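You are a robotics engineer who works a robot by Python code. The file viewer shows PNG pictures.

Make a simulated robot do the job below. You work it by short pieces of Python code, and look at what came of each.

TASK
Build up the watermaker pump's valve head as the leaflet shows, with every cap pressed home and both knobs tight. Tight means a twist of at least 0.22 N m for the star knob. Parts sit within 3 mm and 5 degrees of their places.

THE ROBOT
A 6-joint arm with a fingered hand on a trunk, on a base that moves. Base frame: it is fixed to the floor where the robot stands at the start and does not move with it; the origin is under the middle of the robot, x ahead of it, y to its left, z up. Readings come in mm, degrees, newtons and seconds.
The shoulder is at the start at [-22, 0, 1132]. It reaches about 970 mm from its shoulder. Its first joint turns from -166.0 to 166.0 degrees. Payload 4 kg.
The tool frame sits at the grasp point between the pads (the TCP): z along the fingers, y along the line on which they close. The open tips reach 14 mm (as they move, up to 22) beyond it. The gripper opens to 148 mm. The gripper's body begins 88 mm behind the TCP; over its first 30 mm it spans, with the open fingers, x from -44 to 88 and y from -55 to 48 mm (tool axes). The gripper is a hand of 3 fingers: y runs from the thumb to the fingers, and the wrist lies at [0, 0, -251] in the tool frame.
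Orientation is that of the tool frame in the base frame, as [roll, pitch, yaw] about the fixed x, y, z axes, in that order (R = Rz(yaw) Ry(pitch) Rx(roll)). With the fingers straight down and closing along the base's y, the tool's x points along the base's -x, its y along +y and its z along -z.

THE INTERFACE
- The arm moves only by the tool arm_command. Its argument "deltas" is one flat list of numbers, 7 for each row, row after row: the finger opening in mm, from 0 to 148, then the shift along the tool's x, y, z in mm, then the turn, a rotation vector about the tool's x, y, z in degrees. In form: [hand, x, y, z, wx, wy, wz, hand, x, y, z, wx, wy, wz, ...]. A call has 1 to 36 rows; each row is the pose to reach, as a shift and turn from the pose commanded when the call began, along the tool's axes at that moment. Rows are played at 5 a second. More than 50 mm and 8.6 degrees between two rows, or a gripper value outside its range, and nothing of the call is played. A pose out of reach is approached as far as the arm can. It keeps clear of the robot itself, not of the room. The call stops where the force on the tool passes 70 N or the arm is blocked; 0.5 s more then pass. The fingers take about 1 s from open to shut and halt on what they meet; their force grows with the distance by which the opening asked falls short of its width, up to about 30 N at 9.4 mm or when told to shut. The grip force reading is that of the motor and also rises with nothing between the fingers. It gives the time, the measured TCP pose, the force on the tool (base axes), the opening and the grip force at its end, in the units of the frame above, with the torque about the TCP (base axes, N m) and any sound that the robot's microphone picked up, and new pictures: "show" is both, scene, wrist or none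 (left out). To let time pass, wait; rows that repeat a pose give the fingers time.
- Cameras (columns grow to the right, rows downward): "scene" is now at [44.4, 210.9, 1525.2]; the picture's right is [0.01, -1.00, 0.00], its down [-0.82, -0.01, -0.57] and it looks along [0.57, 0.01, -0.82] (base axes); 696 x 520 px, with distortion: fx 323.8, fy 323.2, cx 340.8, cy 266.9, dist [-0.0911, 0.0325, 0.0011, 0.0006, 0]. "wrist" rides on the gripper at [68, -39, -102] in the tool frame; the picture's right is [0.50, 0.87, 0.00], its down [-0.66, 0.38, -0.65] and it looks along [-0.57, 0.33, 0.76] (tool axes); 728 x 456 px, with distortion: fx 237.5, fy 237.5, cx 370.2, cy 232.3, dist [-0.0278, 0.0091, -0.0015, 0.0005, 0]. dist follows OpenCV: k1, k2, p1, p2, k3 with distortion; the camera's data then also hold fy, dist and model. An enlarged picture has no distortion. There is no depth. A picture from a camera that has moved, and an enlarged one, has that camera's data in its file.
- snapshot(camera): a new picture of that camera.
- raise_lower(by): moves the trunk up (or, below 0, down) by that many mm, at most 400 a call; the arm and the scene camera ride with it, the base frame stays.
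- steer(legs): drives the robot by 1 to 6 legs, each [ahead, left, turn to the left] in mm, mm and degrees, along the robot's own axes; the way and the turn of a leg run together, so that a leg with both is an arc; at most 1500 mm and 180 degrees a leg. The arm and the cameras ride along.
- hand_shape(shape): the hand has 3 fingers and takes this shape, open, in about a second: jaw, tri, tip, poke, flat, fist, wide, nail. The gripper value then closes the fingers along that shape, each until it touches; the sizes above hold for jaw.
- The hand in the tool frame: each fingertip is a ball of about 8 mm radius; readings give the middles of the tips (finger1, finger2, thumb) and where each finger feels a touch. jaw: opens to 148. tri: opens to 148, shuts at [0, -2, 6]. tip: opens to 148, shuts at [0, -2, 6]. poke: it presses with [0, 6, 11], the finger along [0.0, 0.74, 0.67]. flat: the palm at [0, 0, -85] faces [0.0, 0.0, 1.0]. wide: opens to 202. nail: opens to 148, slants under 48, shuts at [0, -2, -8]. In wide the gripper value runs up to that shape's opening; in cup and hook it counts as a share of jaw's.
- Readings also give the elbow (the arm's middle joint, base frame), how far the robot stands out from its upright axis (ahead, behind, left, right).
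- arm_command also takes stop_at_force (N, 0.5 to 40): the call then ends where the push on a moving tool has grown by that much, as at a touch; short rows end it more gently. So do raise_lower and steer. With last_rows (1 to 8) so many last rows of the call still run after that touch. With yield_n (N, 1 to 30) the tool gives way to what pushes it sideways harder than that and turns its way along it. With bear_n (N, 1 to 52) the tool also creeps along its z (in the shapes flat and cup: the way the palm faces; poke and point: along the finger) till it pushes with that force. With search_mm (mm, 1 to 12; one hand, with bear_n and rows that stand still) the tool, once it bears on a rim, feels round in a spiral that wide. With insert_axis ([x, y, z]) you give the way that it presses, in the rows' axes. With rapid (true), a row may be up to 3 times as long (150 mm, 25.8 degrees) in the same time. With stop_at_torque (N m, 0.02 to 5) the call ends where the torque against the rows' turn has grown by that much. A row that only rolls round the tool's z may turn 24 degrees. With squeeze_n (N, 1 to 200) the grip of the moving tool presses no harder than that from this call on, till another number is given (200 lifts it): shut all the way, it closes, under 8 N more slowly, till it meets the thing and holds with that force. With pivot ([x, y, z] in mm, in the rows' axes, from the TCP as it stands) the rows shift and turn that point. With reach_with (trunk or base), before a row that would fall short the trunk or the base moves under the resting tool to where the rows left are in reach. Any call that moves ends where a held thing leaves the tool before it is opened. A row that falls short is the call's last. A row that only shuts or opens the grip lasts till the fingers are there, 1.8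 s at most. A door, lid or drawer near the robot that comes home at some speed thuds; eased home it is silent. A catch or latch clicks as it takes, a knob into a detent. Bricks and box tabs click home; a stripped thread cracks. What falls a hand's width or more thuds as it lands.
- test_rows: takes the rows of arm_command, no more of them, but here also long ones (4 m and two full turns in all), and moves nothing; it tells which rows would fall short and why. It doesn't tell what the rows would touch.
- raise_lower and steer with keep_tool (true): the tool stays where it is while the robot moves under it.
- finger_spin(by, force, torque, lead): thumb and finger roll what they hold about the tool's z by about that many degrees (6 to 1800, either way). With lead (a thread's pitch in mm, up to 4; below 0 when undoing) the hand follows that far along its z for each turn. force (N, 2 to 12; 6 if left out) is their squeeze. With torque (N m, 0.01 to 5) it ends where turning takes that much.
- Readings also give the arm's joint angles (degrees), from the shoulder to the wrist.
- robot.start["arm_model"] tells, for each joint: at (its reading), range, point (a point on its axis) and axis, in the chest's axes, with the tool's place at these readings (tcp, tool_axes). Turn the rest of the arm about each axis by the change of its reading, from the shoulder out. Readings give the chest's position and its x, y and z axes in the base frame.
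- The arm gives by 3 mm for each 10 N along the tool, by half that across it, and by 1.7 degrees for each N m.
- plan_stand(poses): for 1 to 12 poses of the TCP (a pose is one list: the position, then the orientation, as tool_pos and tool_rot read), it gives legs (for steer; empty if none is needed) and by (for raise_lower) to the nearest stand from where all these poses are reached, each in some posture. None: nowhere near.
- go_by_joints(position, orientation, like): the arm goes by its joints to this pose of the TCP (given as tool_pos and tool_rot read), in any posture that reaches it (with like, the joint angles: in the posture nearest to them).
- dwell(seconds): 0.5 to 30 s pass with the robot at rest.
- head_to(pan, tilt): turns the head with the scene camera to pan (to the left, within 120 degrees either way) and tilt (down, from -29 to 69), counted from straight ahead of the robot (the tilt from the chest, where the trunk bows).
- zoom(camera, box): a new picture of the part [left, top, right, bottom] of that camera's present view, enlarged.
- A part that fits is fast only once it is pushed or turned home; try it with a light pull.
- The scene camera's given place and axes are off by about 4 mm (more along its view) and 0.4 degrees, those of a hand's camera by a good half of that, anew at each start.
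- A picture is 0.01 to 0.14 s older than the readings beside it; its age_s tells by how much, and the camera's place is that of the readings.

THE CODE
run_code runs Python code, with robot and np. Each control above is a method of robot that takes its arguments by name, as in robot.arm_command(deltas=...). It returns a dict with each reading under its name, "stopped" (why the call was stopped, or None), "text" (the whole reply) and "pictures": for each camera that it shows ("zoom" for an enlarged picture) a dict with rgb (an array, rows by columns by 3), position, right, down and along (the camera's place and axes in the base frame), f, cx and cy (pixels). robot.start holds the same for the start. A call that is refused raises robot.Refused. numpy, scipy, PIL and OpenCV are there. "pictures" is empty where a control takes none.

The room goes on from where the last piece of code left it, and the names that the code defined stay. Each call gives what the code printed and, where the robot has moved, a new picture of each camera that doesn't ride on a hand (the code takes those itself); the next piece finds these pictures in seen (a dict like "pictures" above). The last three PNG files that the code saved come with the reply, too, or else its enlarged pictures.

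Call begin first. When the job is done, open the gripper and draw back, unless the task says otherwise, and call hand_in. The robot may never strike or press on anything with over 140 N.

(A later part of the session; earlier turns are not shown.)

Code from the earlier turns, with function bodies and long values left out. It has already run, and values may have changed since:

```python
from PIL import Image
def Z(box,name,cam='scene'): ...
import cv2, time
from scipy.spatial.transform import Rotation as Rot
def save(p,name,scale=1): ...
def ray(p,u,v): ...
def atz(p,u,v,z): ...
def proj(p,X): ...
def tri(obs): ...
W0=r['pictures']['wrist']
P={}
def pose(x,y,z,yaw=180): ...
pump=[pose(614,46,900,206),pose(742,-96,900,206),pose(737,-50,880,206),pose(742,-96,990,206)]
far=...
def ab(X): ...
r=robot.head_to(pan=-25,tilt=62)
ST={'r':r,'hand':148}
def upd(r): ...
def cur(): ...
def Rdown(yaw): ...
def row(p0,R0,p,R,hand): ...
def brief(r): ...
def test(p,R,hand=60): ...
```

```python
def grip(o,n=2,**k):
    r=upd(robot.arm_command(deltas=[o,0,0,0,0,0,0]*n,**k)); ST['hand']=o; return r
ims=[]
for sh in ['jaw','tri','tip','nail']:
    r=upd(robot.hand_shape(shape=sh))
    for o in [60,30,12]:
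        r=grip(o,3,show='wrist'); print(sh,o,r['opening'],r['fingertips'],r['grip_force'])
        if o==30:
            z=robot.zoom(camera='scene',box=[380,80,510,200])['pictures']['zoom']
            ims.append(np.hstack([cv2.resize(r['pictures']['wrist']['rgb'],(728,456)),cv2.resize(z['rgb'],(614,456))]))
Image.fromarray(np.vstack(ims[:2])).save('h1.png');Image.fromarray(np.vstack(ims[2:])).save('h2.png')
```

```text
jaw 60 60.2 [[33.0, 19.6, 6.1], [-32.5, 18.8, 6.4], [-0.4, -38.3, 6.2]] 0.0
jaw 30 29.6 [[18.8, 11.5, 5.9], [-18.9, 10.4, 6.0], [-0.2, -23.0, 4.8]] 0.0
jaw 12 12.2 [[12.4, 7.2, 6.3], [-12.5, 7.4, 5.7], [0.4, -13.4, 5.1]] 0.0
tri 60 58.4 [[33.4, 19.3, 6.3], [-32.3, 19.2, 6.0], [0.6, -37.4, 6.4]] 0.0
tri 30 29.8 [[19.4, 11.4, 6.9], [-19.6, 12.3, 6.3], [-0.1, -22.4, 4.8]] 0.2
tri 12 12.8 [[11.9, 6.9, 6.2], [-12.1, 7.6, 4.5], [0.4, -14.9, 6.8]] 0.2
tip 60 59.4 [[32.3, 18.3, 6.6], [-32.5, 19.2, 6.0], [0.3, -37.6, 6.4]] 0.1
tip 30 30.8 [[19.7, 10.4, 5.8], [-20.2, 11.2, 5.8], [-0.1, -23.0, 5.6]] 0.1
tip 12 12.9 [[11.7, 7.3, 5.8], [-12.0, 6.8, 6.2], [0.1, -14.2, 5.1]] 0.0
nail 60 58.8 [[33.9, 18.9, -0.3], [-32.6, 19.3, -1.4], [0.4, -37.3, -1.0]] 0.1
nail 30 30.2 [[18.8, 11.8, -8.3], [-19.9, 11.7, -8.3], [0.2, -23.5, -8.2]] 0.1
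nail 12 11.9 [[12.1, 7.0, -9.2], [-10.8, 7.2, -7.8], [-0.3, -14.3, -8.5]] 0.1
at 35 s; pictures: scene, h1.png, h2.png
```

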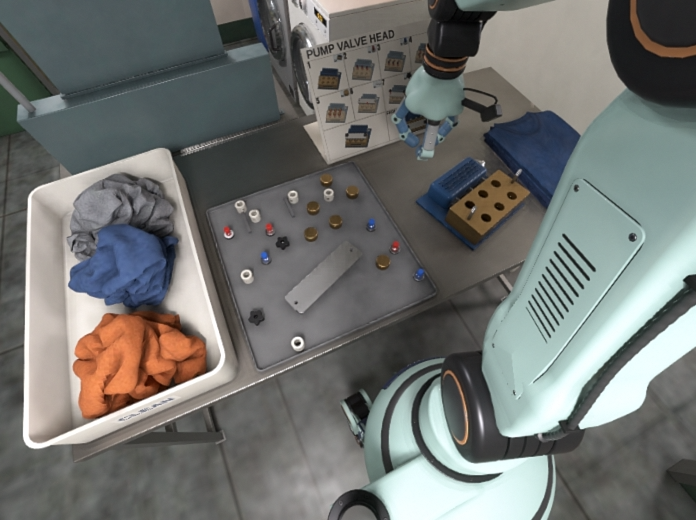

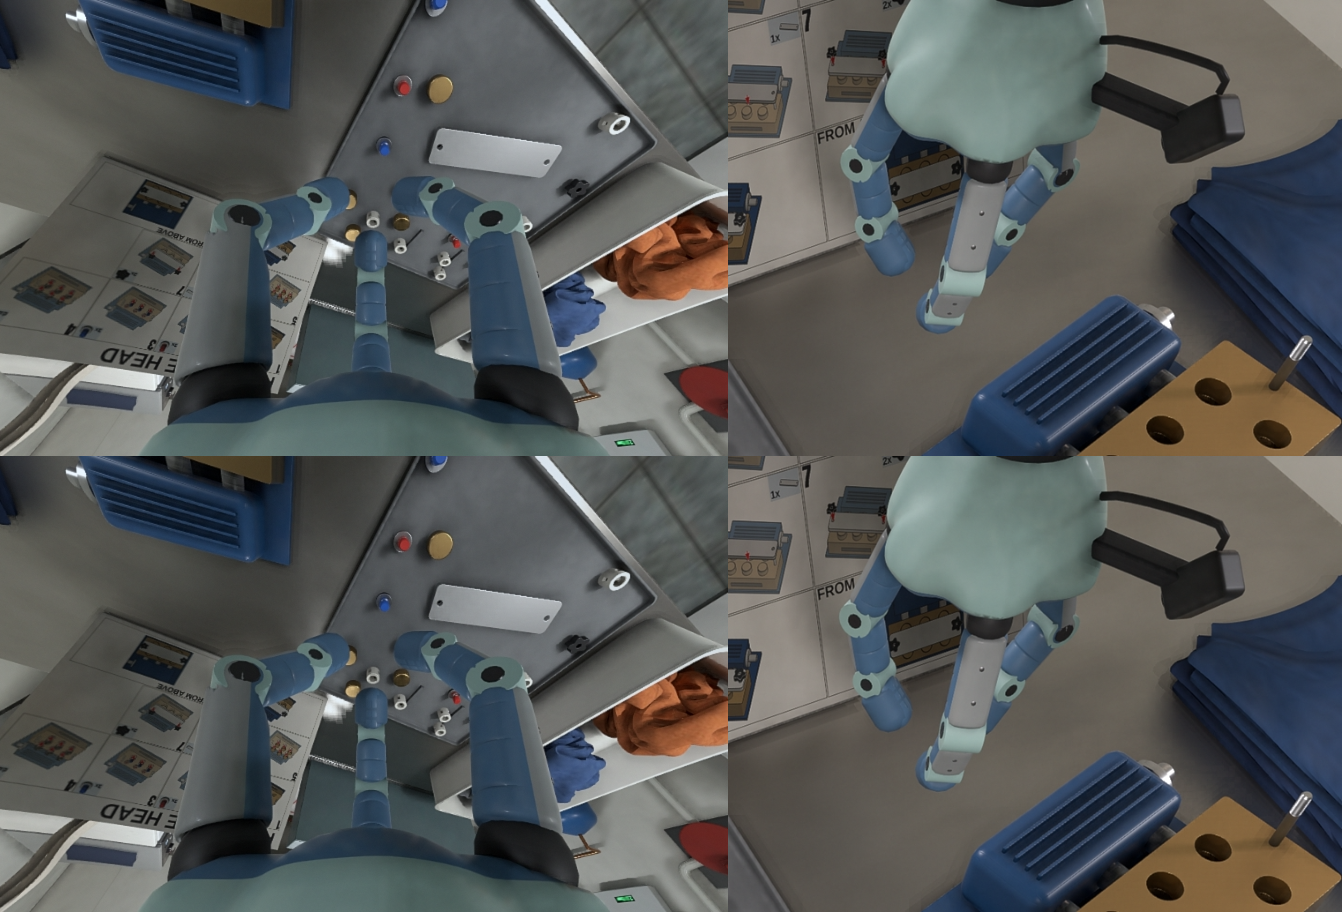

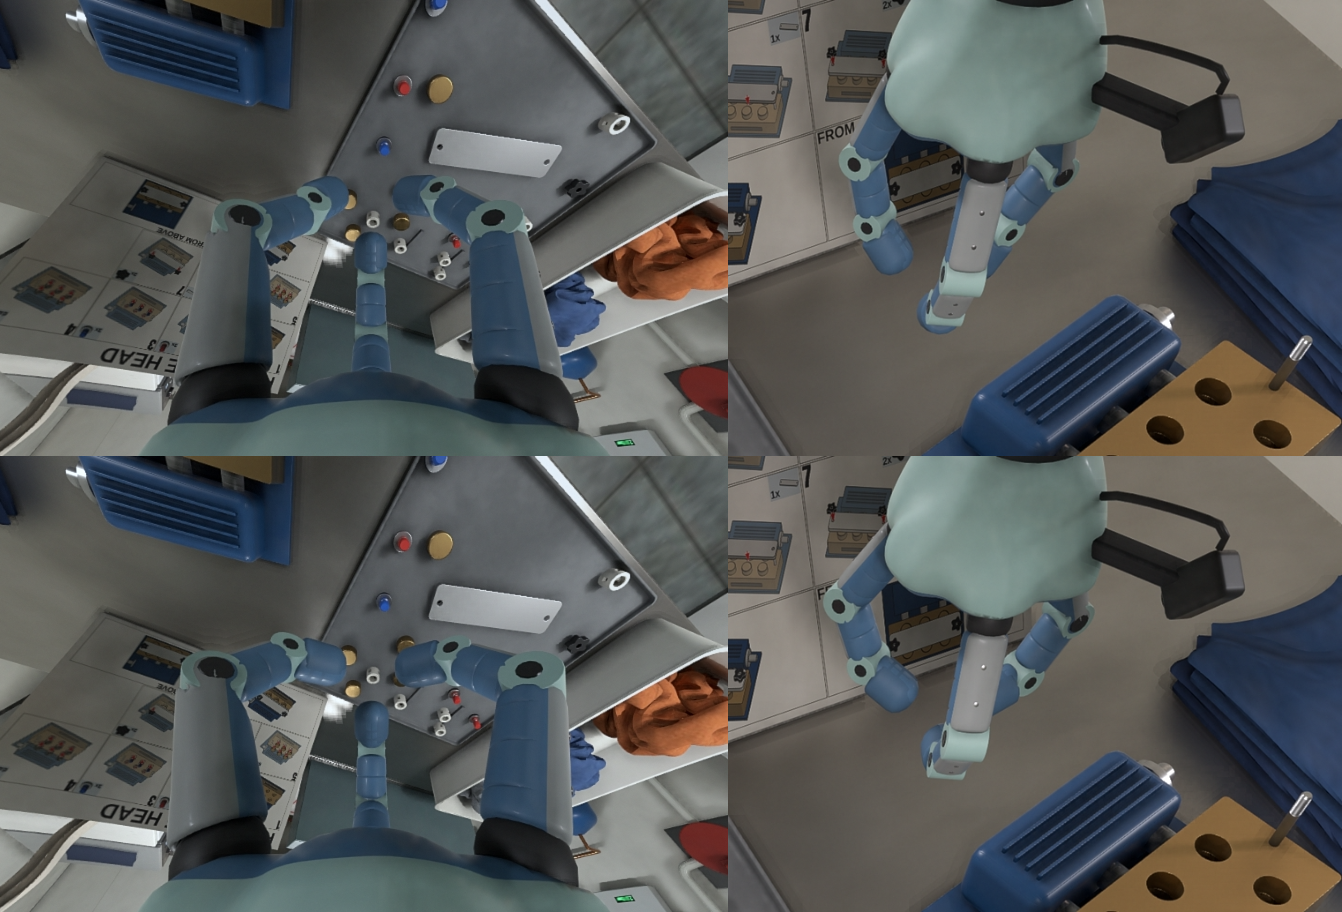

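```python
from scipy.spatial.transform import Slerp
def path_rows(p0,R0,wps,hand,step=40,astep=8):
    rows=[];pa,Ra=p0,R0
    for p,R in wps:
        p=np.array(p,float)
        d=np.linalg.norm(p-pa);ang=np.degrees((Ra.inv()*R).magnitude())
        N=max(1,int(np.ceil(max(d/step,ang/astep))))
        rv=(Ra.inv()*R).as_rotvec()
        for i in range(1,N+1):
            s=i/N
            rows.append(row(p0,R0,pa+(p-pa)*s,Ra*Rot.from_rotvec(rv*s),hand))
        pa,Ra=p,R
    return rows
def go(p,yaw=None,hand=None,step=40,R=None,hold=0,v=False,**k):
    if hand is None: hand=ST['hand']
    ST['hand']=hand
    if R is None:
        if yaw is None: yaw=ST['yaw']
        ST['yaw']=yaw; R=Rdown(yaw)
    while True:
        p0,R0=cur()
        rows=path_rows(p0,R0,[(p,R)],hand,step)
        last=len(rows)+hold<=36
        rows=rows+[rows[-1]]*hold if last else rows[:30]
        r=upd(robot.arm_command(deltas=[x for q in rows for x in q],**k))
        if r['stopped'] or last: break
    if v or r['stopped']: brief(r)
    return r
ST['yaw']=206
r=upd(robot.hand_shape(shape='tip'))
r=go([670,-20,1080],206,100,v=True)
r=go([670,-20,990],206,100,v=True,show='wrist'); print(r['joint angles'],r['chest position'],r['robot x, y, heading'])
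save(r['pictures']['wrist'],'w',1.5)
```

```text
t=38.1 pos=[669.5, -19.1, 1078.4] rot=[179.9, 0.0, -154.1] F=[0.6, -0.3, -0.1] M=[-0.01, -0.03, -0.03] open=99.3 grip=0.1 stop=None {"joints allow a turn about the tool's z of": [310.0, -30.0]}
t=39.2 pos=[668.6, -19.5, 993.8] rot=[-180.0, -0.1, -154.1] F=[0.6, 0.3, 0.6] M=[-0.01, -0.01, -0.01] open=99.9 grip=0.0 stop=None {"joints allow a turn about the tool's z of": [310.0, -30.0]}
[47.4, 28.3, 0.0, 94.5, 6.6, 52.5, -141.2] [142.3, 152.0, 1136.5] [186.7, 174.3, 26.0]
at 39 s; pictures: scene, w.png
```

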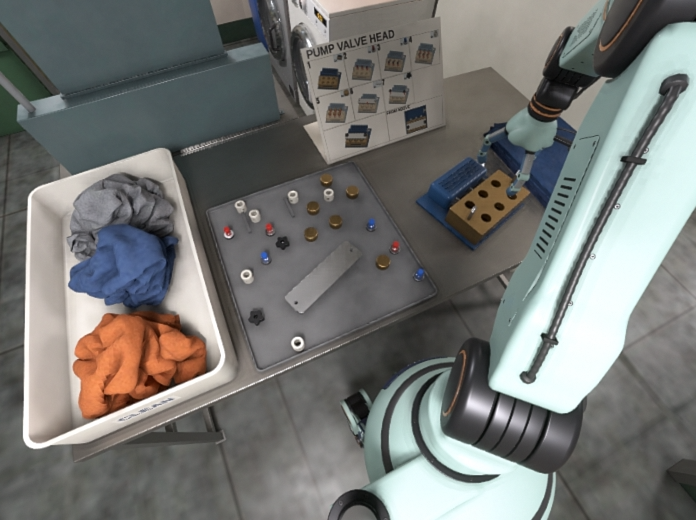

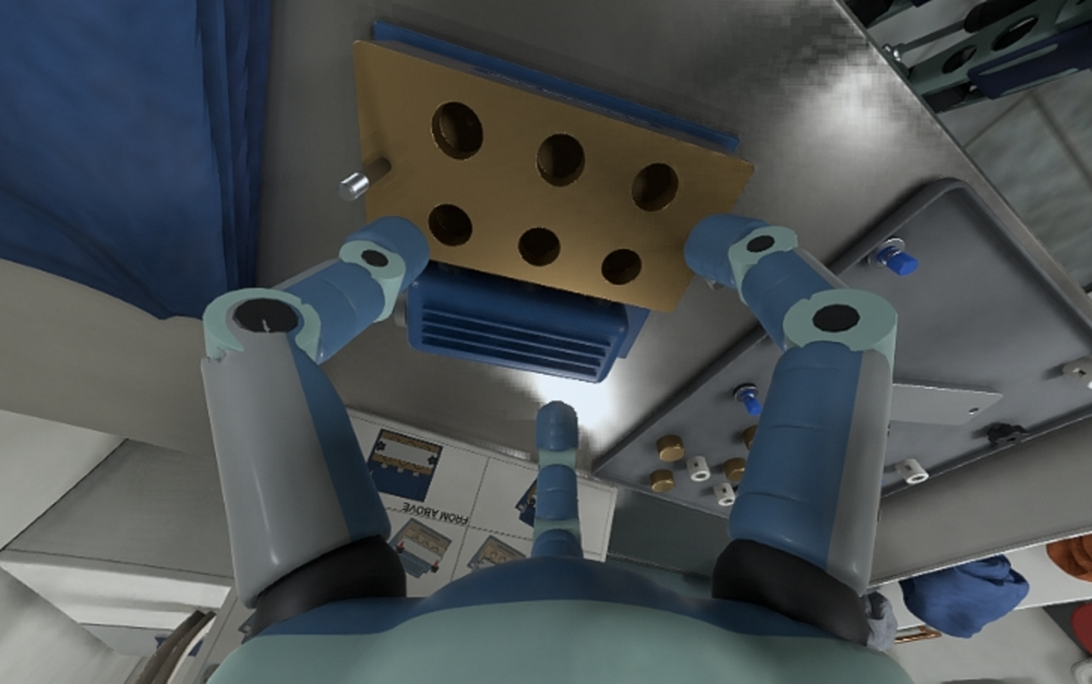

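```python
for i in range(3):
    r=upd(robot.dwell(seconds=0.5)); brief(r); print(r['chest position'])
for i in range(3):
    r=go([670,-20,990],206,hold=2,v=True)
print(r['text'])
```

```text
t=39.7 pos=[668.6, -19.6, 994.3] rot=[-180.0, 0.0, -154.1] F=[0.0, -1.1, 0.6] M=[-0.03, -0.02, 0.0] open=99.9 grip=0.2 stop=None {'mean force': [0.31, 0.05, -0.27]}
[141.9, 150.8, 1135.8]
t=40.2 pos=[668.0, -18.9, 992.4] rot=[-180.0, 0.0, -154.1] F=[-0.2, -0.2, -0.7] M=[0.0, 0.0, 0.0] open=99.9 grip=0.1 stop=None {'mean force': [0.0, -0.11, 0.03]}
[142.0, 150.8, 1135.8]
t=40.7 pos=[668.0, -18.9, 992.3] rot=[-180.0, 0.0, -154.1] F=[-0.4, 0.2, 0.0] M=[0.0, 0.0, -0.01] open=99.9 grip=0.2 stop=None {'mean force': [-0.06, 0.07, -0.2]}
[142.0, 150.8, 1135.8]
t=41.3 pos=[671.0, -20.1, 991.2] rot=[-180.0, 0.0, -154.1] F=[-0.7, 0.8, 0.3] M=[0.02, -0.02, 0.02] open=99.9 grip=0.0 stop=None {'mean force': [0.03, -0.47, -0.07], "joints allow a turn about the tool's z of": [310.0, -30.0]}
t=42.2 pos=[672.2, -20.8, 988.6] rot=[180.0, 0.0, -153.6] F=[0.8, 0.1, 0.4] M=[0.0, 0.01, 0.01] open=99.9 grip=0.0 stop=None {'mean force': [0.0, -0.14, -0.28], "joints allow a turn about the tool's z of": [310.0, -30.0]}
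t=42.9 pos=[669.2, -20.0, 990.4] rot=[180.0, 0.0, -154.1] F=[0.1, 0.0, -0.4] M=[-0.01, -0.01, -0.01] open=99.9 grip=0.1 stop=None {'mean force': [-0.4, -0.19, 0.19], "joints allow a turn about the tool's z of": [310.0, -30.0]}
time_s: 42.9
tool_pos: [669.2, -20.0, 990.4]
tool_rot: [180.0, 0.0, -154.1]
ft_force: [0.1, 0.0, -0.4]
mean force: [-0.4, -0.19, 0.19]
moment: [-0.01, -0.01, -0.01]
opening: 99.9
grip_force: 0.1
shape: tip
fingertips: [[50.3, 29.1, 6.7], [-50.1, 28.6, 6.1], [-0.1, -58.4, 5.8]]
joint angles: [47.5, 28.6, 0.0, 94.5, 6.7, 52.2, -141.4]
elbow: [400.3, 103.2, 1422.4]
joints allow a turn about the tool's z of: [310.0, -30.0]
trunk travel left (down, up): [-281.0, 35.0]
robot x, y, heading: [186.7, 174.3, 26.0]
stands out: [422.0, 273.0, 350.0, 468.0]
chest position: [142.0, 150.8, 1135.8]
chest axes: [[0.8925, 0.4335, -0.125], [-0.4369, 0.8995, 0.0], [0.1124, 0.0546, 0.9922]]
head pan, tilt: [-24.9, 62.1]
at 43 s; pictures: scene
```

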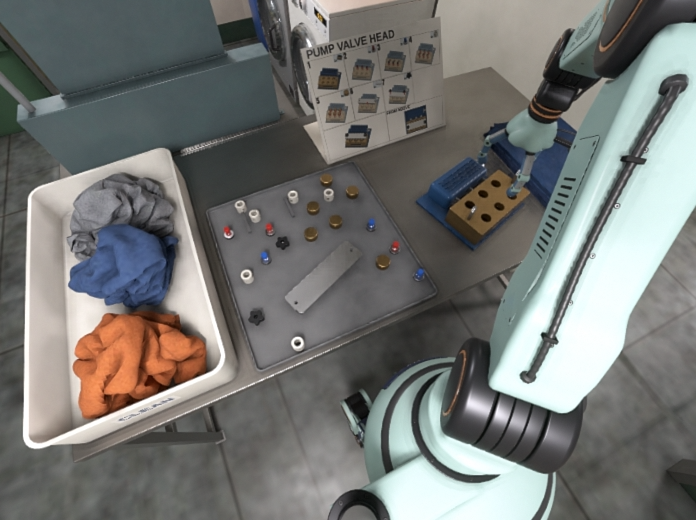

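```python
CMD={'p':np.array([669.3,-20,990.3]),'R':Rdown(206)}
def sync():
    p,R=cur(); CMD['p']=p; CMD['R']=R
def go(p,yaw=None,hand=None,step=40,R=None,hold=0,v=False,**k):
    if hand is None: hand=ST['hand']
    ST['hand']=hand; p=np.array(p,float)
    if R is None:
        if yaw is None: yaw=ST['yaw']
        ST['yaw']=yaw; R=Rdown(yaw)
    while True:
        p0,R0=CMD['p'],CMD['R']
        rows=path_rows(p0,R0,[(p,R)],hand,step)
        last=len(rows)+hold<=36
        rows=rows+[rows[-1]]*hold if last else rows[:30]
        r=upd(robot.arm_command(deltas=[x for q in rows for x in q],**k))
        q=rows[-1]; CMD['p']=p0+R0.apply(q[1:4]); CMD['R']=R0*Rot.from_rotvec(q[4:7],degrees=True)
        if r['stopped']: sync()
        if r['stopped'] or last: break
    if v or r['stopped']: brief(r)
    return r
def zoomX(X,rad,cam='wrist',base=None):
    # enlarged picture round a point
    if base is None: base=robot.snapshot(camera=cam)['pictures'][cam]
    X=np.array(X,float)
    pts=proj(base,[X+d for d in np.vstack([np.eye(3)[:2],-np.eye(3)[:2]])*rad]+[X])
    H,W=base['rgb'].shape[:2]
    lo=np.maximum(pts.min(0),0);hi=np.minimum(pts.max(0),[W,H])
    return robot.zoom(camera=cam,box=[float(lo[0]),float(lo[1]),float(hi[0]),float(hi[1])])['pictures']['zoom']
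PC=np.mean([P[k] for k in ['F1','F2','F3','B1','B2','B3']],0);print(PC)
surv=[]
for yaw in [206,176,146,116,56,-4]:
    az=np.radians(yaw+30)
    r=go([PC[0]+5*np.cos(az),PC[1]+5*np.sin(az),972],yaw,148,hold=3)
    z=zoomX(PC,105)
    surv.append(dict(z=z,r=r,cmd=(CMD['p'].copy(),CMD['R'])))
    print(yaw,np.array(r['tool_pos'])-CMD['p'],r['tool_rot'],z['f'])
Image.fromarray(np.vstack([np.hstack([s['z']['rgb'] for s in surv[i:i+2]]) for i in (0,2,4)])).save('surv.png')
```

```text
[677.95 -24.72 875.92]
206 [-0.45 -0.34 -0.6 ] [180.0, 0.0, -154.1] 508.0
176 [-1.16 -2.79 -0.6 ] [-179.8, 0.0, 175.9] 465.2
146 [-0.56 -0.83 -0.6 ] [-179.9, 0.2, 145.8] 434.3
116 [ 0.3  -0.88 -0.8 ] [-179.9, 0.2, 115.8] 501.7
56 [ 0.2  -1.37 -1.2 ] [179.8, 0.3, 55.9] 438.2
-4 [-0.74 -0.77 -0.2 ] [179.9, 0.0, -4.1] 457.2
at 53 s; pictures: scene, surv.png
```

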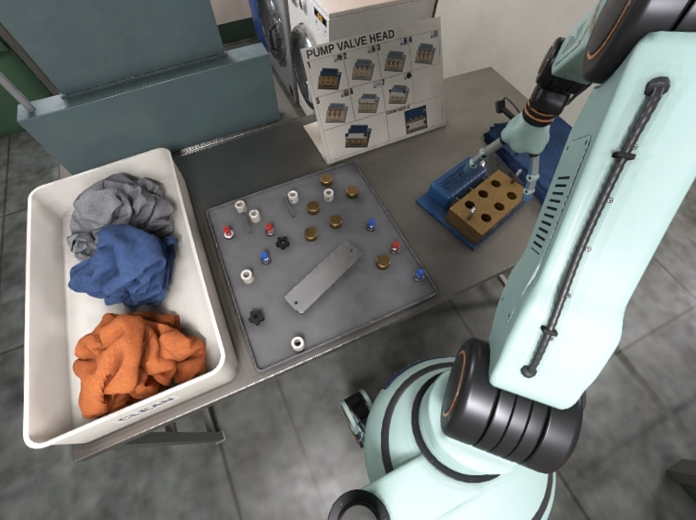

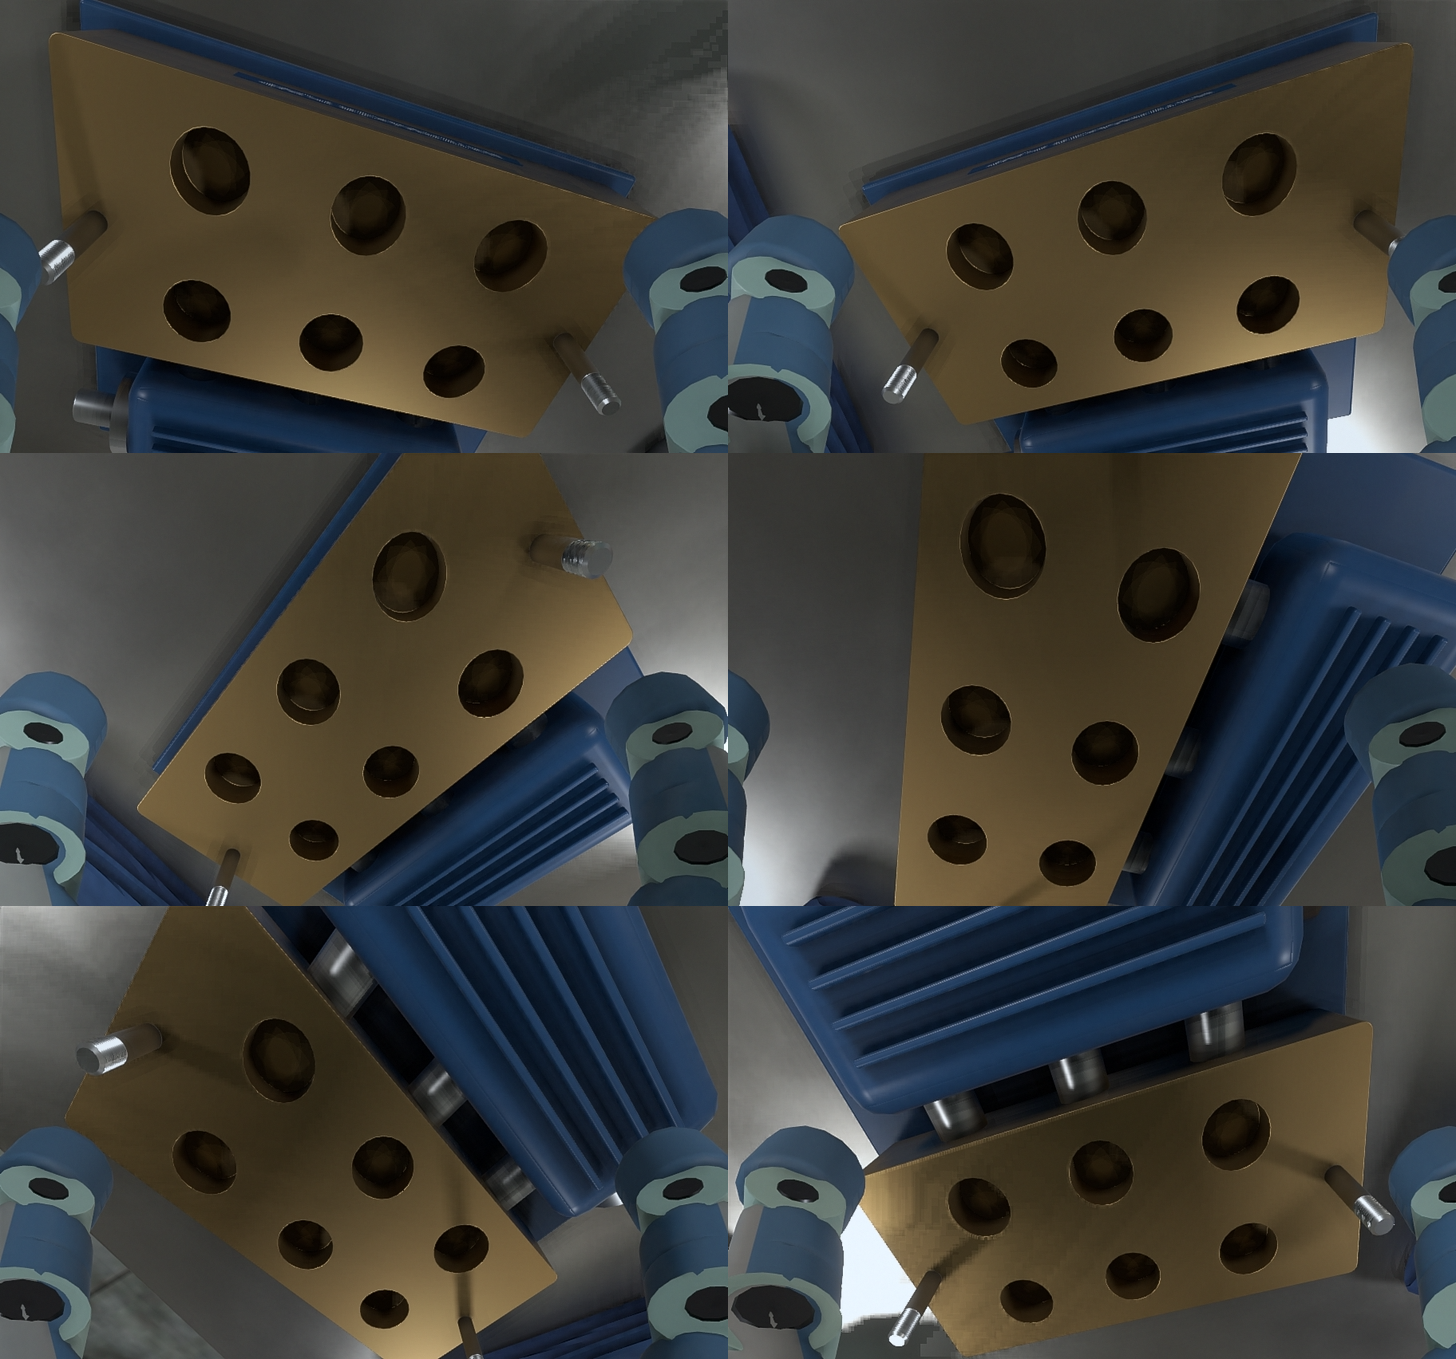

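```python
from scipy.ndimage import map_coordinates, gaussian_filter, gaussian_filter1d
from scipy.optimize import least_squares
def fitcirc(xy,w=None):
    c=xy.mean(0); r=np.linalg.norm(xy-c,axis=1).mean()
    s=least_squares(lambda q:np.linalg.norm(xy-q[:2],axis=1)-q[2],[*c,r],loss='cauchy',f_scale=0.2)
    return s.x,s.fun
def edge_circle(p,X0,r0,sign=1,wins=(7,2.5,1.2),img=None,angs=None):
    g=p['rgb'].astype(float).mean(2) if img is None else img
    g=np.log(gaussian_filter(g,0.7)+15)
    c=np.array(X0[:2],float);z=X0[2];r=r0
    th=np.radians(np.arange(0,360,5) if angs is None else angs)
    for w in wins:
        rs=np.arange(r-w,r+w,0.05)
        pts=np.stack([c[0]+np.outer(np.cos(th),rs),c[1]+np.outer(np.sin(th),rs),np.full((len(th),len(rs)),z)],-1)
        uv=proj(p,pts.reshape(-1,3))
        val=map_coordinates(g,[uv[:,1],uv[:,0]],order=1,mode='nearest').reshape(len(th),-1)
        d=sign*gaussian_filter1d(val,4,axis=1,order=1)
        i=d.argmax(1); E=pts[np.arange(len(th)),i]
        q,res=fitcirc(E[:,:2]); c=q[:2]; r=q[2]
    ok=np.abs(res)<0.4
    return np.array([*c,z]),r,proj(p,E[ok]),ok.mean()
HN=['F1','F2','F3','B1','B2','B3']
for s in surv:
    s['e']={}
    out=[]
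    for k in HN:
        c,rr,uv,q=edge_circle(s['z'],[*P[k][:2],876],13)
        s['e'][k]=(c,rr,uv,q); out.append(f"{c[0]:.1f},{c[1]:.1f},r{rr:.2f},q{q:.2f}")
    print(out)
```

```text
['613.6,3.2,r13.57,q1.00', '651.5,-39.9,r13.59,q0.99', '689.5,-83.2,r13.59,q1.00', '653.7,38.3,r13.46,q1.00', '691.6,-4.7,r13.49,q1.00', '729.6,-47.9,r13.52,q1.00']
['614.0,0.6,r13.58,q0.99', '651.9,-42.7,r13.53,q0.99', '689.8,-85.9,r13.50,q1.00', '654.0,35.7,r13.47,q1.00', '691.9,-7.5,r13.46,q1.00', '729.8,-50.7,r13.42,q1.00']
['615.0,-1.8,r13.58,q0.94', '652.8,-45.1,r13.52,q1.00', '690.6,-88.4,r13.43,q1.00', '655.1,33.6,r13.54,q1.00', '692.9,-9.8,r13.47,q1.00', '730.7,-53.2,r13.36,q1.00']
['614.6,-3.9,r13.53,q0.93', '652.4,-46.9,r13.46,q1.00', '690.1,-89.9,r13.39,q1.00', '654.6,31.4,r13.52,q0.99', '692.3,-11.7,r13.44,q1.00', '730.1,-54.7,r13.38,q1.00']
['615.5,2.0,r13.85,q0.38', '657.9,-43.8,r13.59,q0.47', '692.4,-84.2,r12.68,q0.50', '658.3,34.2,r17.64,q0.49', '693.8,-10.2,r13.68,q0.36', '734.7,-51.4,r15.91,q0.39']
['615.7,2.9,r13.30,q0.31', '655.7,-42.4,r12.35,q0.33', '695.0,-85.8,r14.79,q0.35', '657.3,34.9,r16.08,q0.53', '697.8,-7.5,r14.68,q0.43', '737.6,-45.1,r13.79,q0.39']
at 53 s; pictures: none, as the robot has not moved
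```

```python
for s in surv[4:]:
    best=None
    for dx in range(-12,13,4):
        for dy in range(-16,9,4):
            c,rr,uv,q=edge_circle(s['z'],[P['B2'][0]+dx,P['B2'][1]+dy,876],13.4,wins=(3,1.5,1))
            if best is None or q>best[0]: best=(q,c-P['B2'],rr)
    out=[]
    for k in HN:
        c,rr,uv,q=edge_circle(s['z'],[*(P[k]+best[1])[:2],876],13.4,wins=(3,1.5,1))
        s['e'][k]=(c,rr,uv,q); out.append(f"{c[0]:.1f},{c[1]:.1f},r{rr:.2f},q{q:.2f}")
    print(out)
def camR(p): return np.stack([p['right'],p['down'],p['along']],1).astype(float)
for s in surv:
    p0=np.array(s['r']['tool_pos']);R0=Rot.from_euler('xyz',s['r']['tool_rot'],degrees=True)
    print(R0.inv().apply(s['z']['position']-p0), s['cmd'][1].inv().apply(s['z']['position']-s['cmd'][0]), (R0.inv().as_matrix()@camR(s['z'])).ravel().round(3))
```

```text
['611.3,-6.1,r13.47,q0.99', '649.1,-49.1,r13.39,q1.00', '686.9,-92.1,r13.36,q1.00', '651.3,28.9,r13.52,q0.97', '689.1,-14.1,r13.45,q1.00', '726.9,-57.1,r13.40,q1.00']
['607.1,-2.4,r13.42,q1.00', '644.8,-45.5,r13.36,q1.00', '682.5,-88.8,r13.40,q1.00', '646.9,32.6,r13.54,q1.00', '684.7,-10.7,r13.49,q1.00', '722.5,-53.9,r13.50,q1.00']
[  67.3   -39.02 -103.3 ] [  67.93  -39.01 -102.7 ] [ 0.5  -0.66 -0.57  0.87  0.38  0.33  0.   -0.65  0.76]
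[  67.41  -38.98 -102.96] [  68.44  -41.36 -102.5 ] [ 0.5  -0.65 -0.57  0.86  0.38  0.33 -0.   -0.66  0.76]
[  67.24  -40.55 -102.66] [  67.74  -41.14 -101.9 ] [ 0.5  -0.66 -0.56  0.87  0.38  0.33 -0.   -0.65  0.76]
[  66.92  -39.85 -102.36] [  66.49  -39.56 -101.4 ] [ 0.5  -0.66 -0.57  0.86  0.38  0.33 -0.   -0.65  0.76]
[  67.14  -38.1  -102.39] [  66.72  -37.4  -100.7 ] [ 0.5  -0.66 -0.56  0.87  0.38  0.33 -0.   -0.65  0.76]
[  67.9   -39.98 -102.37] [  67.28  -39.22 -102.1 ] [ 0.5  -0.66 -0.56  0.87  0.38  0.33 -0.   -0.65  0.76]
at 53 s; pictures: none, as the robot has not moved
```

```python
H0={k:np.mean([s['e'][k][0] for s in surv],0) for k in HN}
def fit_holes(z,Hs,rad=13.45,rng=9):
    best=None
    for dx in range(-rng,rng+1,3):
        for dy in range(-rng,rng+1,3):
            c,rr,uv,q=edge_circle(z,Hs['F2']+[dx,dy,0],rad,wins=(3,1.5,1))
            sc=q-abs(rr-rad)*0.3
            if best is None or sc>best[0]: best=(sc,c-Hs['F2'])
    return {k:edge_circle(z,Hs[k]+best[1],rad,wins=(3,1.5,1)) for k in Hs}
for (dx,dy,zz,yaw) in [(0,0,1040,90),(30,-40,975,176),(-50,40,975,176),(-20,0,1040,176),(-30,-20,960,191),(0,10,960,131)]:
    r=go([PC[0]-7+dx,PC[1]+dy,zz],yaw,148,hold=3)
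    r=upd(robot.dwell(seconds=0.5))
    z=zoomX(PC-[7,3,0],100)
    s=dict(z=z,r=r,cmd=(CMD['p'].copy(),CMD['R']))
    s['e']=fit_holes(z,H0); surv.append(s)
    print(yaw,np.array(r['tool_pos'])-CMD['p'],[f"{c[0]:.1f},{c[1]:.1f},r{rr:.2f},q{q:.2f}" for c,rr,uv,q in s['e'].values()])
```

```text
90 [ 0.85  0.32 -0.6 ] ['612.4,-4.6,r13.41,q0.94', '649.8,-47.2,r13.32,q1.00', '687.1,-89.9,r13.25,q1.00', '652.2,30.2,r13.39,q0.99', '689.5,-12.5,r13.32,q1.00', '726.7,-55.1,r13.25,q1.00']
176 [ 0.65 -1.68  0.3 ] ['614.9,1.0,r13.60,q1.00', '652.8,-42.1,r13.56,q1.00', '690.7,-85.3,r13.51,q1.00', '655.0,36.1,r13.46,q0.78', '692.8,-7.0,r13.48,q1.00', '730.6,-50.2,r13.43,q1.00']
176 [-0.95 -0.18 -1.9 ] ['615.5,-1.2,r13.55,q1.00', '653.4,-44.3,r13.51,q1.00', '691.3,-87.4,r13.38,q0.81', '655.4,34.0,r13.48,q1.00', '693.3,-9.1,r13.45,q1.00', '731.1,-52.3,r13.40,q1.00']
176 [-1.45 -0.28 -0.9 ] ['614.6,-1.3,r13.55,q1.00', '652.5,-44.5,r13.50,q1.00', '690.3,-87.7,r13.49,q1.00', '654.6,33.8,r13.47,q1.00', '692.4,-9.4,r13.45,q1.00', '730.2,-52.6,r13.42,q1.00']
191 [-0.95 -0.28 -1.3 ] ['614.4,3.2,r13.61,q1.00', '652.3,-40.0,r13.59,q1.00', '690.1,-83.2,r13.56,q1.00', '654.4,38.2,r13.53,q1.00', '692.2,-4.9,r13.54,q1.00', '730.1,-48.1,r13.49,q1.00']
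131 [-0.75 -1.18  0.  ] ['615.6,-3.7,r13.54,q0.94', '653.4,-46.8,r13.46,q1.00', '691.1,-90.0,r13.38,q1.00', '655.6,31.6,r13.49,q1.00', '693.4,-11.7,r13.40,q1.00', '731.1,-54.8,r13.32,q1.00']
at 68 s; pictures: scene, 112_zoom.png, 116_zoom.png, 120_zoom.png
```

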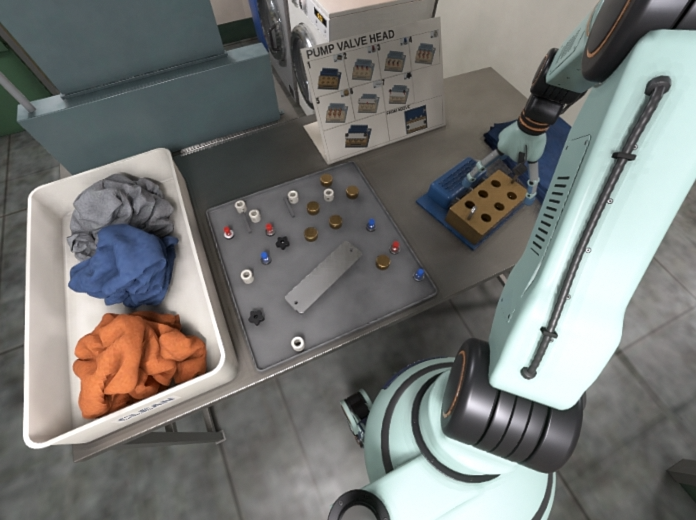

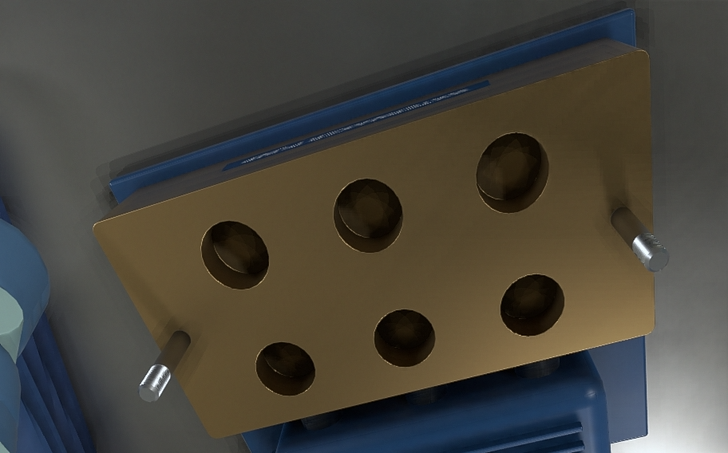

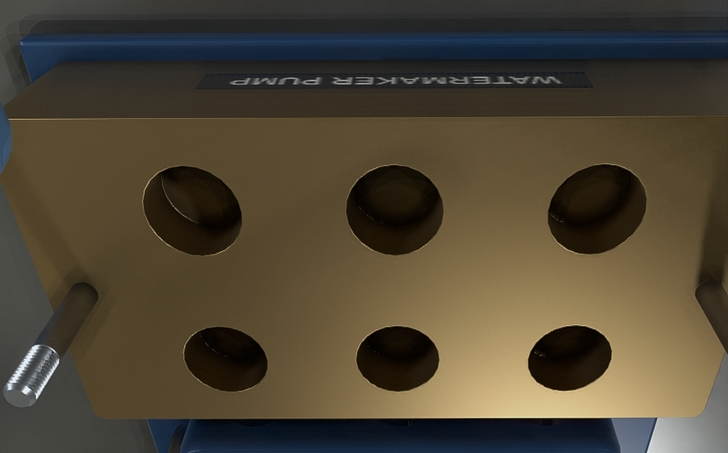

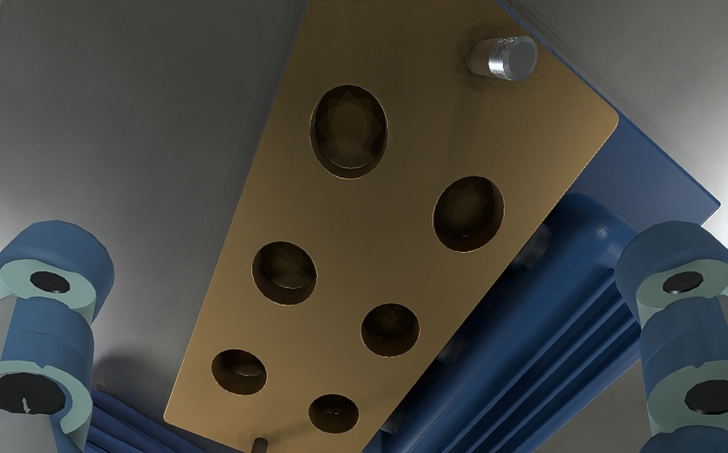

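```python
def holes_of(q):
    x,y,z,ps,a,b=q[:6]; u=np.array([np.cos(ps),np.sin(ps),0]); w=np.array([-np.sin(ps),np.cos(ps),0]); c=np.array([x,y,z])
    return {f'{row_}{i+1}':c+u*a*(i-1)+w*b*sg/2 for row_,sg in (('F',-1),('B',1)) for i in range(3)}
def rim_res(z,Rc,pc,Hs,rad,e):
    out=[]
    for k,(c,rr,uv,q) in e.items():
        if q<0.5: continue
        d=np.c_[(uv[:,0]-z['cx'])/z['f'],(uv[:,1]-z['cy'])/z['f'],np.ones(len(uv))]@Rc.T
        X=pc+d*((Hs[k][2]-pc[2])/d[:,2])[:,None]
        out.append(np.linalg.norm(X[:,:2]-Hs[k][:2],axis=1)-rad)
    return np.concatenate(out)
RC0=Rot.from_matrix(np.array([[0.5,-0.655,-0.567],[0.866,0.378,0.327],[0,-0.655,0.756]])); PC0=np.array([67.6,-39.0,-102.5])
def src(s,mode):
    if mode=='cmd': return s['cmd']
    if mode=='tool': return np.array(s['r']['tool_pos']),Rot.from_euler('xyz',s['r']['tool_rot'],degrees=True)
    R=Rot.from_matrix(camR(s['z']))*RC0.inv(); return np.array(s['z']['position'])-R.apply(PC0),R
def bundle(mode,S,sp=0.6,sa=0.1):
    n=len(S); T=[src(s,mode) for s in S]
    def f(q):
        Hs=holes_of(q); out=[]
        Rc=RC0*Rot.from_rotvec(q[10:13],degrees=True); pc=PC0+q[7:10]
        for i,s in enumerate(S):
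            d=q[13+6*i:19+6*i]; p=T[i][0]+d[:3]; R=Rot.from_rotvec(d[3:],degrees=True)*T[i][1]
            out.append(rim_res(s['z'],(R*Rc).as_matrix(),p+R.apply(pc),Hs,q[6],s['e'])/0.25)
            out.append(d[:3]/sp); out.append(d[3:]/sa)
        out.append(q[7:10]/3)
        return np.concatenate(out)
    q0=np.r_[671,-27,876,np.radians(-48.7),57.3,53.2,13.45,np.zeros(6+6*n)]
    s=least_squares(f,q0,x_scale='jac'); return s.x,s
BR={}
for mode in ['cam','tool','cmd']:
    q,s=bundle(mode,surv); BR[mode]=q
    D=q[13:].reshape(-1,6)
    print(mode,'cost',s.cost,'block',q[:3],np.degrees(q[3]),q[4:7],'he',q[7:13],'sd',D.std(0))
    print(D.T)
```

```text
cam cost 476.19377362341544 block [668.84 -27.17 884.27] -48.32961808229494 [55.21 51.27 12.97] he [ 1.52 -1.89  0.1  -0.37  0.33 -0.29] sd [0.66 0.7  0.82 0.06 0.06 0.05]
[[-0.44  0.54  0.15 -0.22 -0.77 -0.01  0.16 -1.19  1.02  0.37  1.05 -0.66]
 [-1.01  0.06  0.15 -0.2   0.22 -0.77  0.32  1.26 -0.39  1.07 -1.01  0.3 ]
 [-0.21 -0.05 -0.34  0.46  0.63  0.28  0.44  0.15 -0.02 -2.5   0.42  0.73]
 [ 0.01 -0.03 -0.05 -0.    0.03 -0.12 -0.03 -0.08 -0.05  0.05 -0.14  0.06]
 [ 0.09 -0.03 -0.07  0.04  0.06  0.06 -0.14  0.04  0.05 -0.03  0.01  0.  ]
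 [-0.03 -0.03  0.02 -0.06  0.01  0.1   0.1  -0.06 -0.05  0.01 -0.04  0.04]]
tool cost 467.9824320213568 block [668.71 -26.58 885.04] -48.89437971421321 [54.96 51.04 12.92] he [ 1.37 -1.33  0.03 -0.27 -0.02  0.1 ] sd [0.64 0.58 0.69 0.08 0.06 0.02]
[[-0.4   0.53 -0.66 -0.47  0.19  0.67 -0.67 -1.29  0.7   0.34  0.39  0.67]
 [-0.34  1.26 -0.17 -0.21 -0.12  0.09 -0.49  1.11 -0.76 -0.47  0.17 -0.07]
 [ 0.45  0.45 -0.42  0.23  0.32 -0.12 -1.47 -0.91  0.88 -0.64  0.84  0.38]
 [-0.02  0.06  0.01  0.    0.03 -0.21 -0.02 -0.09 -0.17 -0.11 -0.08  0.03]
 [ 0.01 -0.09 -0.02  0.01 -0.04 -0.06 -0.06 -0.01 -0.01 -0.09  0.13 -0.06]
 [-0.04  0.02  0.01 -0.01 -0.02 -0.   -0.   -0.01 -0.   -0.02  0.05  0.04]]
cmd cost 470.2747556493715 block [669.11 -25.49 887.33] -48.64917168438171 [54.55 50.68 12.82] he [ 1.15 -1.01  0.01 -0.38  0.03 -0.01] sd [0.39 0.54 0.78 0.08 0.07 0.08]
[[-0.3  -0.15 -0.82  0.02  0.47  0.12  0.35 -0.25  0.48 -0.46  0.34  0.19]
 [ 0.3  -0.7  -0.27 -0.35 -0.53  0.61  0.52  0.75 -0.57  0.06  0.78 -0.6 ]
 [ 0.58  0.58 -0.23  0.22 -0.05  0.4  -1.72  0.17 -0.29 -1.28  0.36  1.26]
 [-0.04 -0.09 -0.08 -0.07 -0.15 -0.29 -0.03 -0.01 -0.08 -0.03 -0.16 -0.18]
 [ 0.05 -0.02 -0.04  0.04 -0.07 -0.12 -0.15  0.03  0.08 -0.01  0.1  -0.04]
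 [-0.02  0.04 -0.05 -0.07 -0.01  0.01 -0.17 -0.    0.02 -0.    0.08  0.17]]
at 68 s; pictures: none, as the robot has not moved
```

```python
Hs=holes_of(BR['tool'])
c=np.mean([Hs[k] for k in ['F1','F2','B1','B2']],0);print(c)
r=go([c[0],c[1],975],176,10,hold=3)
r=go([c[0],c[1],915],hold=2,v=True)
def down(z,F=3,step=3,**k):
    p=CMD['p'].copy(); p[2]=z
    return go(p,R=CMD['R'],step=step,stop_at_force=F,**k)
r=down(885,F=2,step=2,v=True); print(r['text'])
r=upd(robot.dwell(seconds=0.6)); brief(r)
```

```text
[650.64  -5.87 885.04]
t=71.3 pos=[651.4, -5.4, 915.3] rot=[-179.7, -0.1, 176.0] F=[0.2, 0.3, -0.7] M=[0.01, -0.03, 0.02] open=10.1 grip=0.1 stop=None {'mean force': [0.06, -0.08, -0.55], "joints allow a turn about the tool's z of": [280.0, -60.0]}
t=74.0 pos=[650.2, -6.9, 898.5] rot=[-179.7, 0.0, 176.0] F=[-0.5, 0.6, 0.7] M=[0.06, -0.02, 0.04] open=10.3 grip=0.2 stop=stopped in row 11: the force on the tool changed by as much as was asked; the commanded pose now lies on the row's line, as far along as the tool got {'touch': [[9.2, 8.5, 15.3], None, None], "joints allow a turn about the tool's z of": [280.0, -60.0], 'stopped in row 11': "the force on the tool changed by as much as was asked; the commanded pose now lies on the row's line, as far along as the tool got"}
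time_s: 74.0
tool_pos: [650.2, -6.9, 898.5]
tool_rot: [-179.7, 0.0, 176.0]
ft_force: [-0.5, 0.6, 0.7]
moment: [0.06, -0.02, 0.04]
opening: 10.3
grip_force: 0.2
shape: tip
fingertips: [[10.7, 6.0, 5.7], [-10.6, 6.6, 5.9], [-0.1, -12.8, 6.5]]
touch: [[9.2, 8.5, 15.3], -, -]
joint angles: [45.7, 34.7, 0.0, 102.2, 7.9, 38.3, -111.7]
elbow: [432.9, 96.5, 1395.5]
joints allow a turn about the tool's z of: [280.0, -60.0]
trunk travel left (down, up): [-281.0, 35.0]
robot x, y, heading: [186.7, 174.3, 26.0]
stands out: [396.0, 273.0, 350.0, 424.0]
chest position: [141.9, 150.8, 1135.8]
chest axes: [[0.8925, 0.4335, -0.1249], [-0.4369, 0.8995, -0.0001], [0.1123, 0.0546, 0.9922]]
head pan, tilt: [-24.9, 62.1]
stopped in row 11: the force on the tool changed by as much as was asked; the commanded pose now lies on the row's line, as far along as the tool got
t=74.5 pos=[650.2, -6.9, 898.5] rot=[-179.7, 0.0, 176.0] F=[0.9, -0.4, 1.3] M=[-0.01, -0.01, -0.01] open=10.3 grip=0.1 stop=None {'mean force': [0.08, 0.26, 0.66], 'touch': [[7.6, 9.4, 15.0], None, None]}
at 75 s; pictures: scene
```

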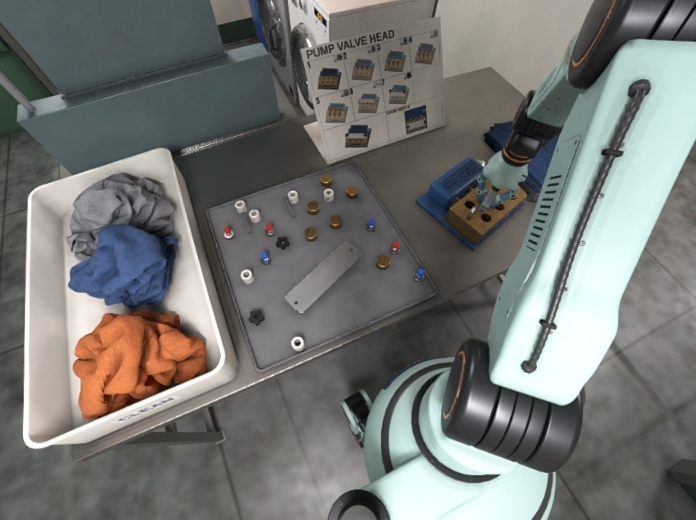

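```python
r=go([650,-6,990],176,100,hold=1,v=True)
def src(s,mode):
    if mode=='cmd': return s['cmd']
    if mode=='tool': return np.array(s['r']['tool_pos']),Rot.from_euler('xyz',s['r']['tool_rot'],degrees=True)
    if mode=='cam':
        R=Rot.from_matrix(camR(s['z']))*RC0.inv(); return np.array(s['z']['position'])-R.apply(PC0),R
    T=[src(s,m) for m in ('cmd','tool','cam')]
    return np.mean([t[0] for t in T],0),Rot.concatenate([t[1] for t in T]).mean()
def bundle(mode,S,sp=0.5,sa=0.08):
    n=len(S); T=[src(s,mode) for s in S]
    def f(q):
        Hs=holes_of(q); out=[]
        Rc=RC0*Rot.from_rotvec(q[10:13],degrees=True); pc=PC0+q[7:10]
        for i,s in enumerate(S):
            d=q[13+6*i:19+6*i]; p=T[i][0]+d[:3]; R=Rot.from_rotvec(d[3:],degrees=True)*T[i][1]
            out.append(rim_res(s['z'],(R*Rc).as_matrix(),p+R.apply(pc),Hs,q[6],s['e'])/0.15)
            out.append(d[:3]/sp); out.append(d[3:]/sa)
        out.append(q[7:10]/2.5); out.append([(q[2]-884)/0.5])
        return np.concatenate(out)
    q0=np.r_[669,-27,884,np.radians(-48.7),55,51,13,np.zeros(6+6*n)]
    s=least_squares(f,q0,x_scale='jac'); return s.x,s
q,s=bundle('avg',surv); D=q[13:].reshape(-1,6)
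print('block',q[:3],np.degrees(q[3]),q[4:7],'he',q[7:13],'sd',D.std(0))
BLK=q[:7].copy(); Hs=holes_of(BLK); RC=RC0*Rot.from_rotvec(q[10:13],degrees=True); PCAM=PC0+q[7:10]
print(Hs)
def calib(z,r=None):
    # put the calibrated camera pose into a wrist picture
    s=dict(z=z,r=r or ST['r'],cmd=(CMD['p'].copy(),CMD['R']))
    p,R=src(s,'avg'); z=dict(z); M=(R*RC).as_matrix()
    z.update(position=p+R.apply(PCAM),right=M[:,0],down=M[:,1],along=M[:,2],tp=p,tR=R); return z
def wz(X,rad):
    # calibrated wrist zoom round X
    p,R=CMD['p'],CMD['R']; M=(R*RC).as_matrix()
    base=dict(W0); base.update(position=p+R.apply(PCAM),right=M[:,0],down=M[:,1],along=M[:,2])
    return calib(zoomX(X,rad,base=base))
r=go([520,210,990],176,148,hold=1)
r=go([520,210,930],176,148,hold=3,v=True)
z=wz([520,215,840],85); save(z,'a'); V1=z
```

```text
t=75.7 pos=[650.3, -6.6, 988.8] rot=[179.9, 0.1, 176.0] F=[-0.3, -0.7, -0.4] M=[-0.02, 0.03, 0.0] open=97.9 grip=0.1 stop=None {"joints allow a turn about the tool's z of": [280.0, -60.0]}
block [668.95 -26.49 884.18] -48.61259229016651 [54.07 50.21 12.71] he [ 0.12 -0.83  4.43 -0.34  0.12 -0.08] sd [0.69 0.61 0.99 0.06 0.06 0.04]
{'F1': array([614.36,  -2.52, 884.18]), 'F2': array([650.11, -43.09, 884.18]), 'F3': array([685.86, -83.66, 884.18]), 'B1': array([652.04,  30.67, 884.18]), 'B2': array([687.79,  -9.89, 884.18]), 'B3': array([723.53, -50.46, 884.18])}
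t=78.5 pos=[520.7, 209.3, 929.4] rot=[179.8, 0.1, 176.0] F=[-0.5, -0.4, -0.6] M=[0.02, 0.0, 0.0] open=146.4 grip=0.1 stop=None {'mean force': [0.12, 0.06, -0.39], "joints allow a turn about the tool's z of": [250.0, -90.0]}
at 79 s; pictures: scene, a.png
```

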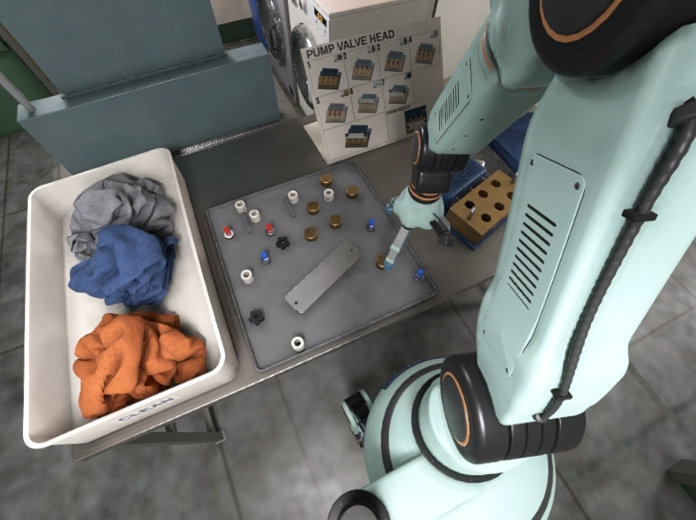

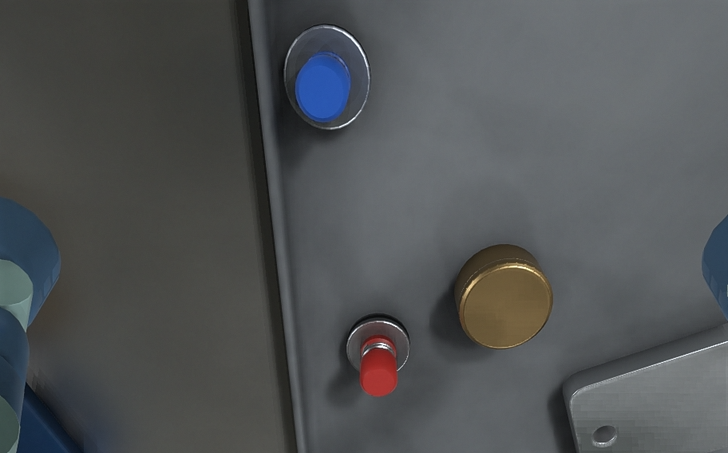

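```python
def bundle(mode,S,sp=0.6,sa=0.08,zfix=True):
    n=len(S); T=[src(s,mode) for s in S]
    def f(q):
        Hs=holes_of(q); out=[]
        Rc=RC0*Rot.from_rotvec(q[10:13],degrees=True); pc=PC0+q[7:10]
        for i,s in enumerate(S):
            d=q[13+6*i:19+6*i]; p=T[i][0]+d[:3]; R=Rot.from_rotvec(d[3:],degrees=True)*T[i][1]
            out.append(rim_res(s['z'],(R*Rc).as_matrix(),p+R.apply(pc),Hs,q[6],s['e'])*55/q[4]/0.25)
            out.append(d[:3]/sp); out.append(d[3:]/sa)
        out.append(q[7:10]/2.5); out.append([(q[2]-884)/(0.5 if zfix else 100)])
        return np.concatenate(out)
    q0=np.r_[669,-27,884,np.radians(-48.7),55,51,13,np.zeros(6+6*n)]
    s=least_squares(f,q0,x_scale='jac'); return s.x,s
for mode in ['cmd','tool','cam','avg']:
  for zf in (False,True):
    q,s=bundle(mode,surv,zfix=zf); D=q[13:].reshape(-1,6)
    print(mode,round(s.cost),'block',q[:3],np.degrees(q[3]).round(2),q[4:7],'he',q[7:13],'sd',D.std(0))
```

```text
cmd 477 block [669.05 -25.39 883.42] -48.66 [55.64 51.69 13.08] he [ 2.74 -1.76  0.01 -0.38  0.02 -0.01] sd [0.38 0.46 0.4  0.07 0.06 0.08]
cmd 477 block [669.05 -25.39 883.98] -48.66 [55.62 51.67 13.07] he [ 2.71 -1.75 -0.48 -0.38  0.02 -0.01] sd [0.38 0.46 0.41 0.07 0.06 0.08]
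tool 464 block [668.64 -26.51 881.17] -48.92 [56.04 52.04 13.17] he [ 2.94 -2.06 -0.01 -0.27 -0.04  0.12] sd [0.5  0.46 0.49 0.07 0.05 0.02]
tool 465 block [668.64 -26.5  883.9 ] -48.92 [55.94 51.95 13.15] he [ 2.81 -1.99 -2.39 -0.27 -0.04  0.12] sd [0.5  0.46 0.49 0.07 0.05 0.02]
cam 468 block [668.78 -27.1  880.45] -48.34 [56.28 52.27 13.23] he [ 3.07 -2.64  0.03 -0.37  0.31 -0.28] sd [0.45 0.65 0.66 0.05 0.05 0.05]
cam 469 block [668.78 -27.09 883.88] -48.35 [56.17 52.16 13.2 ] he [ 2.91 -2.55 -2.96 -0.37  0.31 -0.28] sd [0.46 0.65 0.66 0.05 0.05 0.05]
avg 453 block [668.82 -26.33 881.67] -48.64 [55.99 52.   13.16] he [ 2.92 -2.16  0.03 -0.34  0.1  -0.06] sd [0.22 0.22 0.25 0.05 0.04 0.03]
avg 453 block [668.82 -26.33 883.92] -48.64 [55.91 51.93 13.14] he [ 2.81 -2.1  -1.94 -0.34  0.1  -0.06] sd [0.23 0.22 0.26 0.05 0.04 0.03]
at 79 s; pictures: none, as the robot has not moved
```

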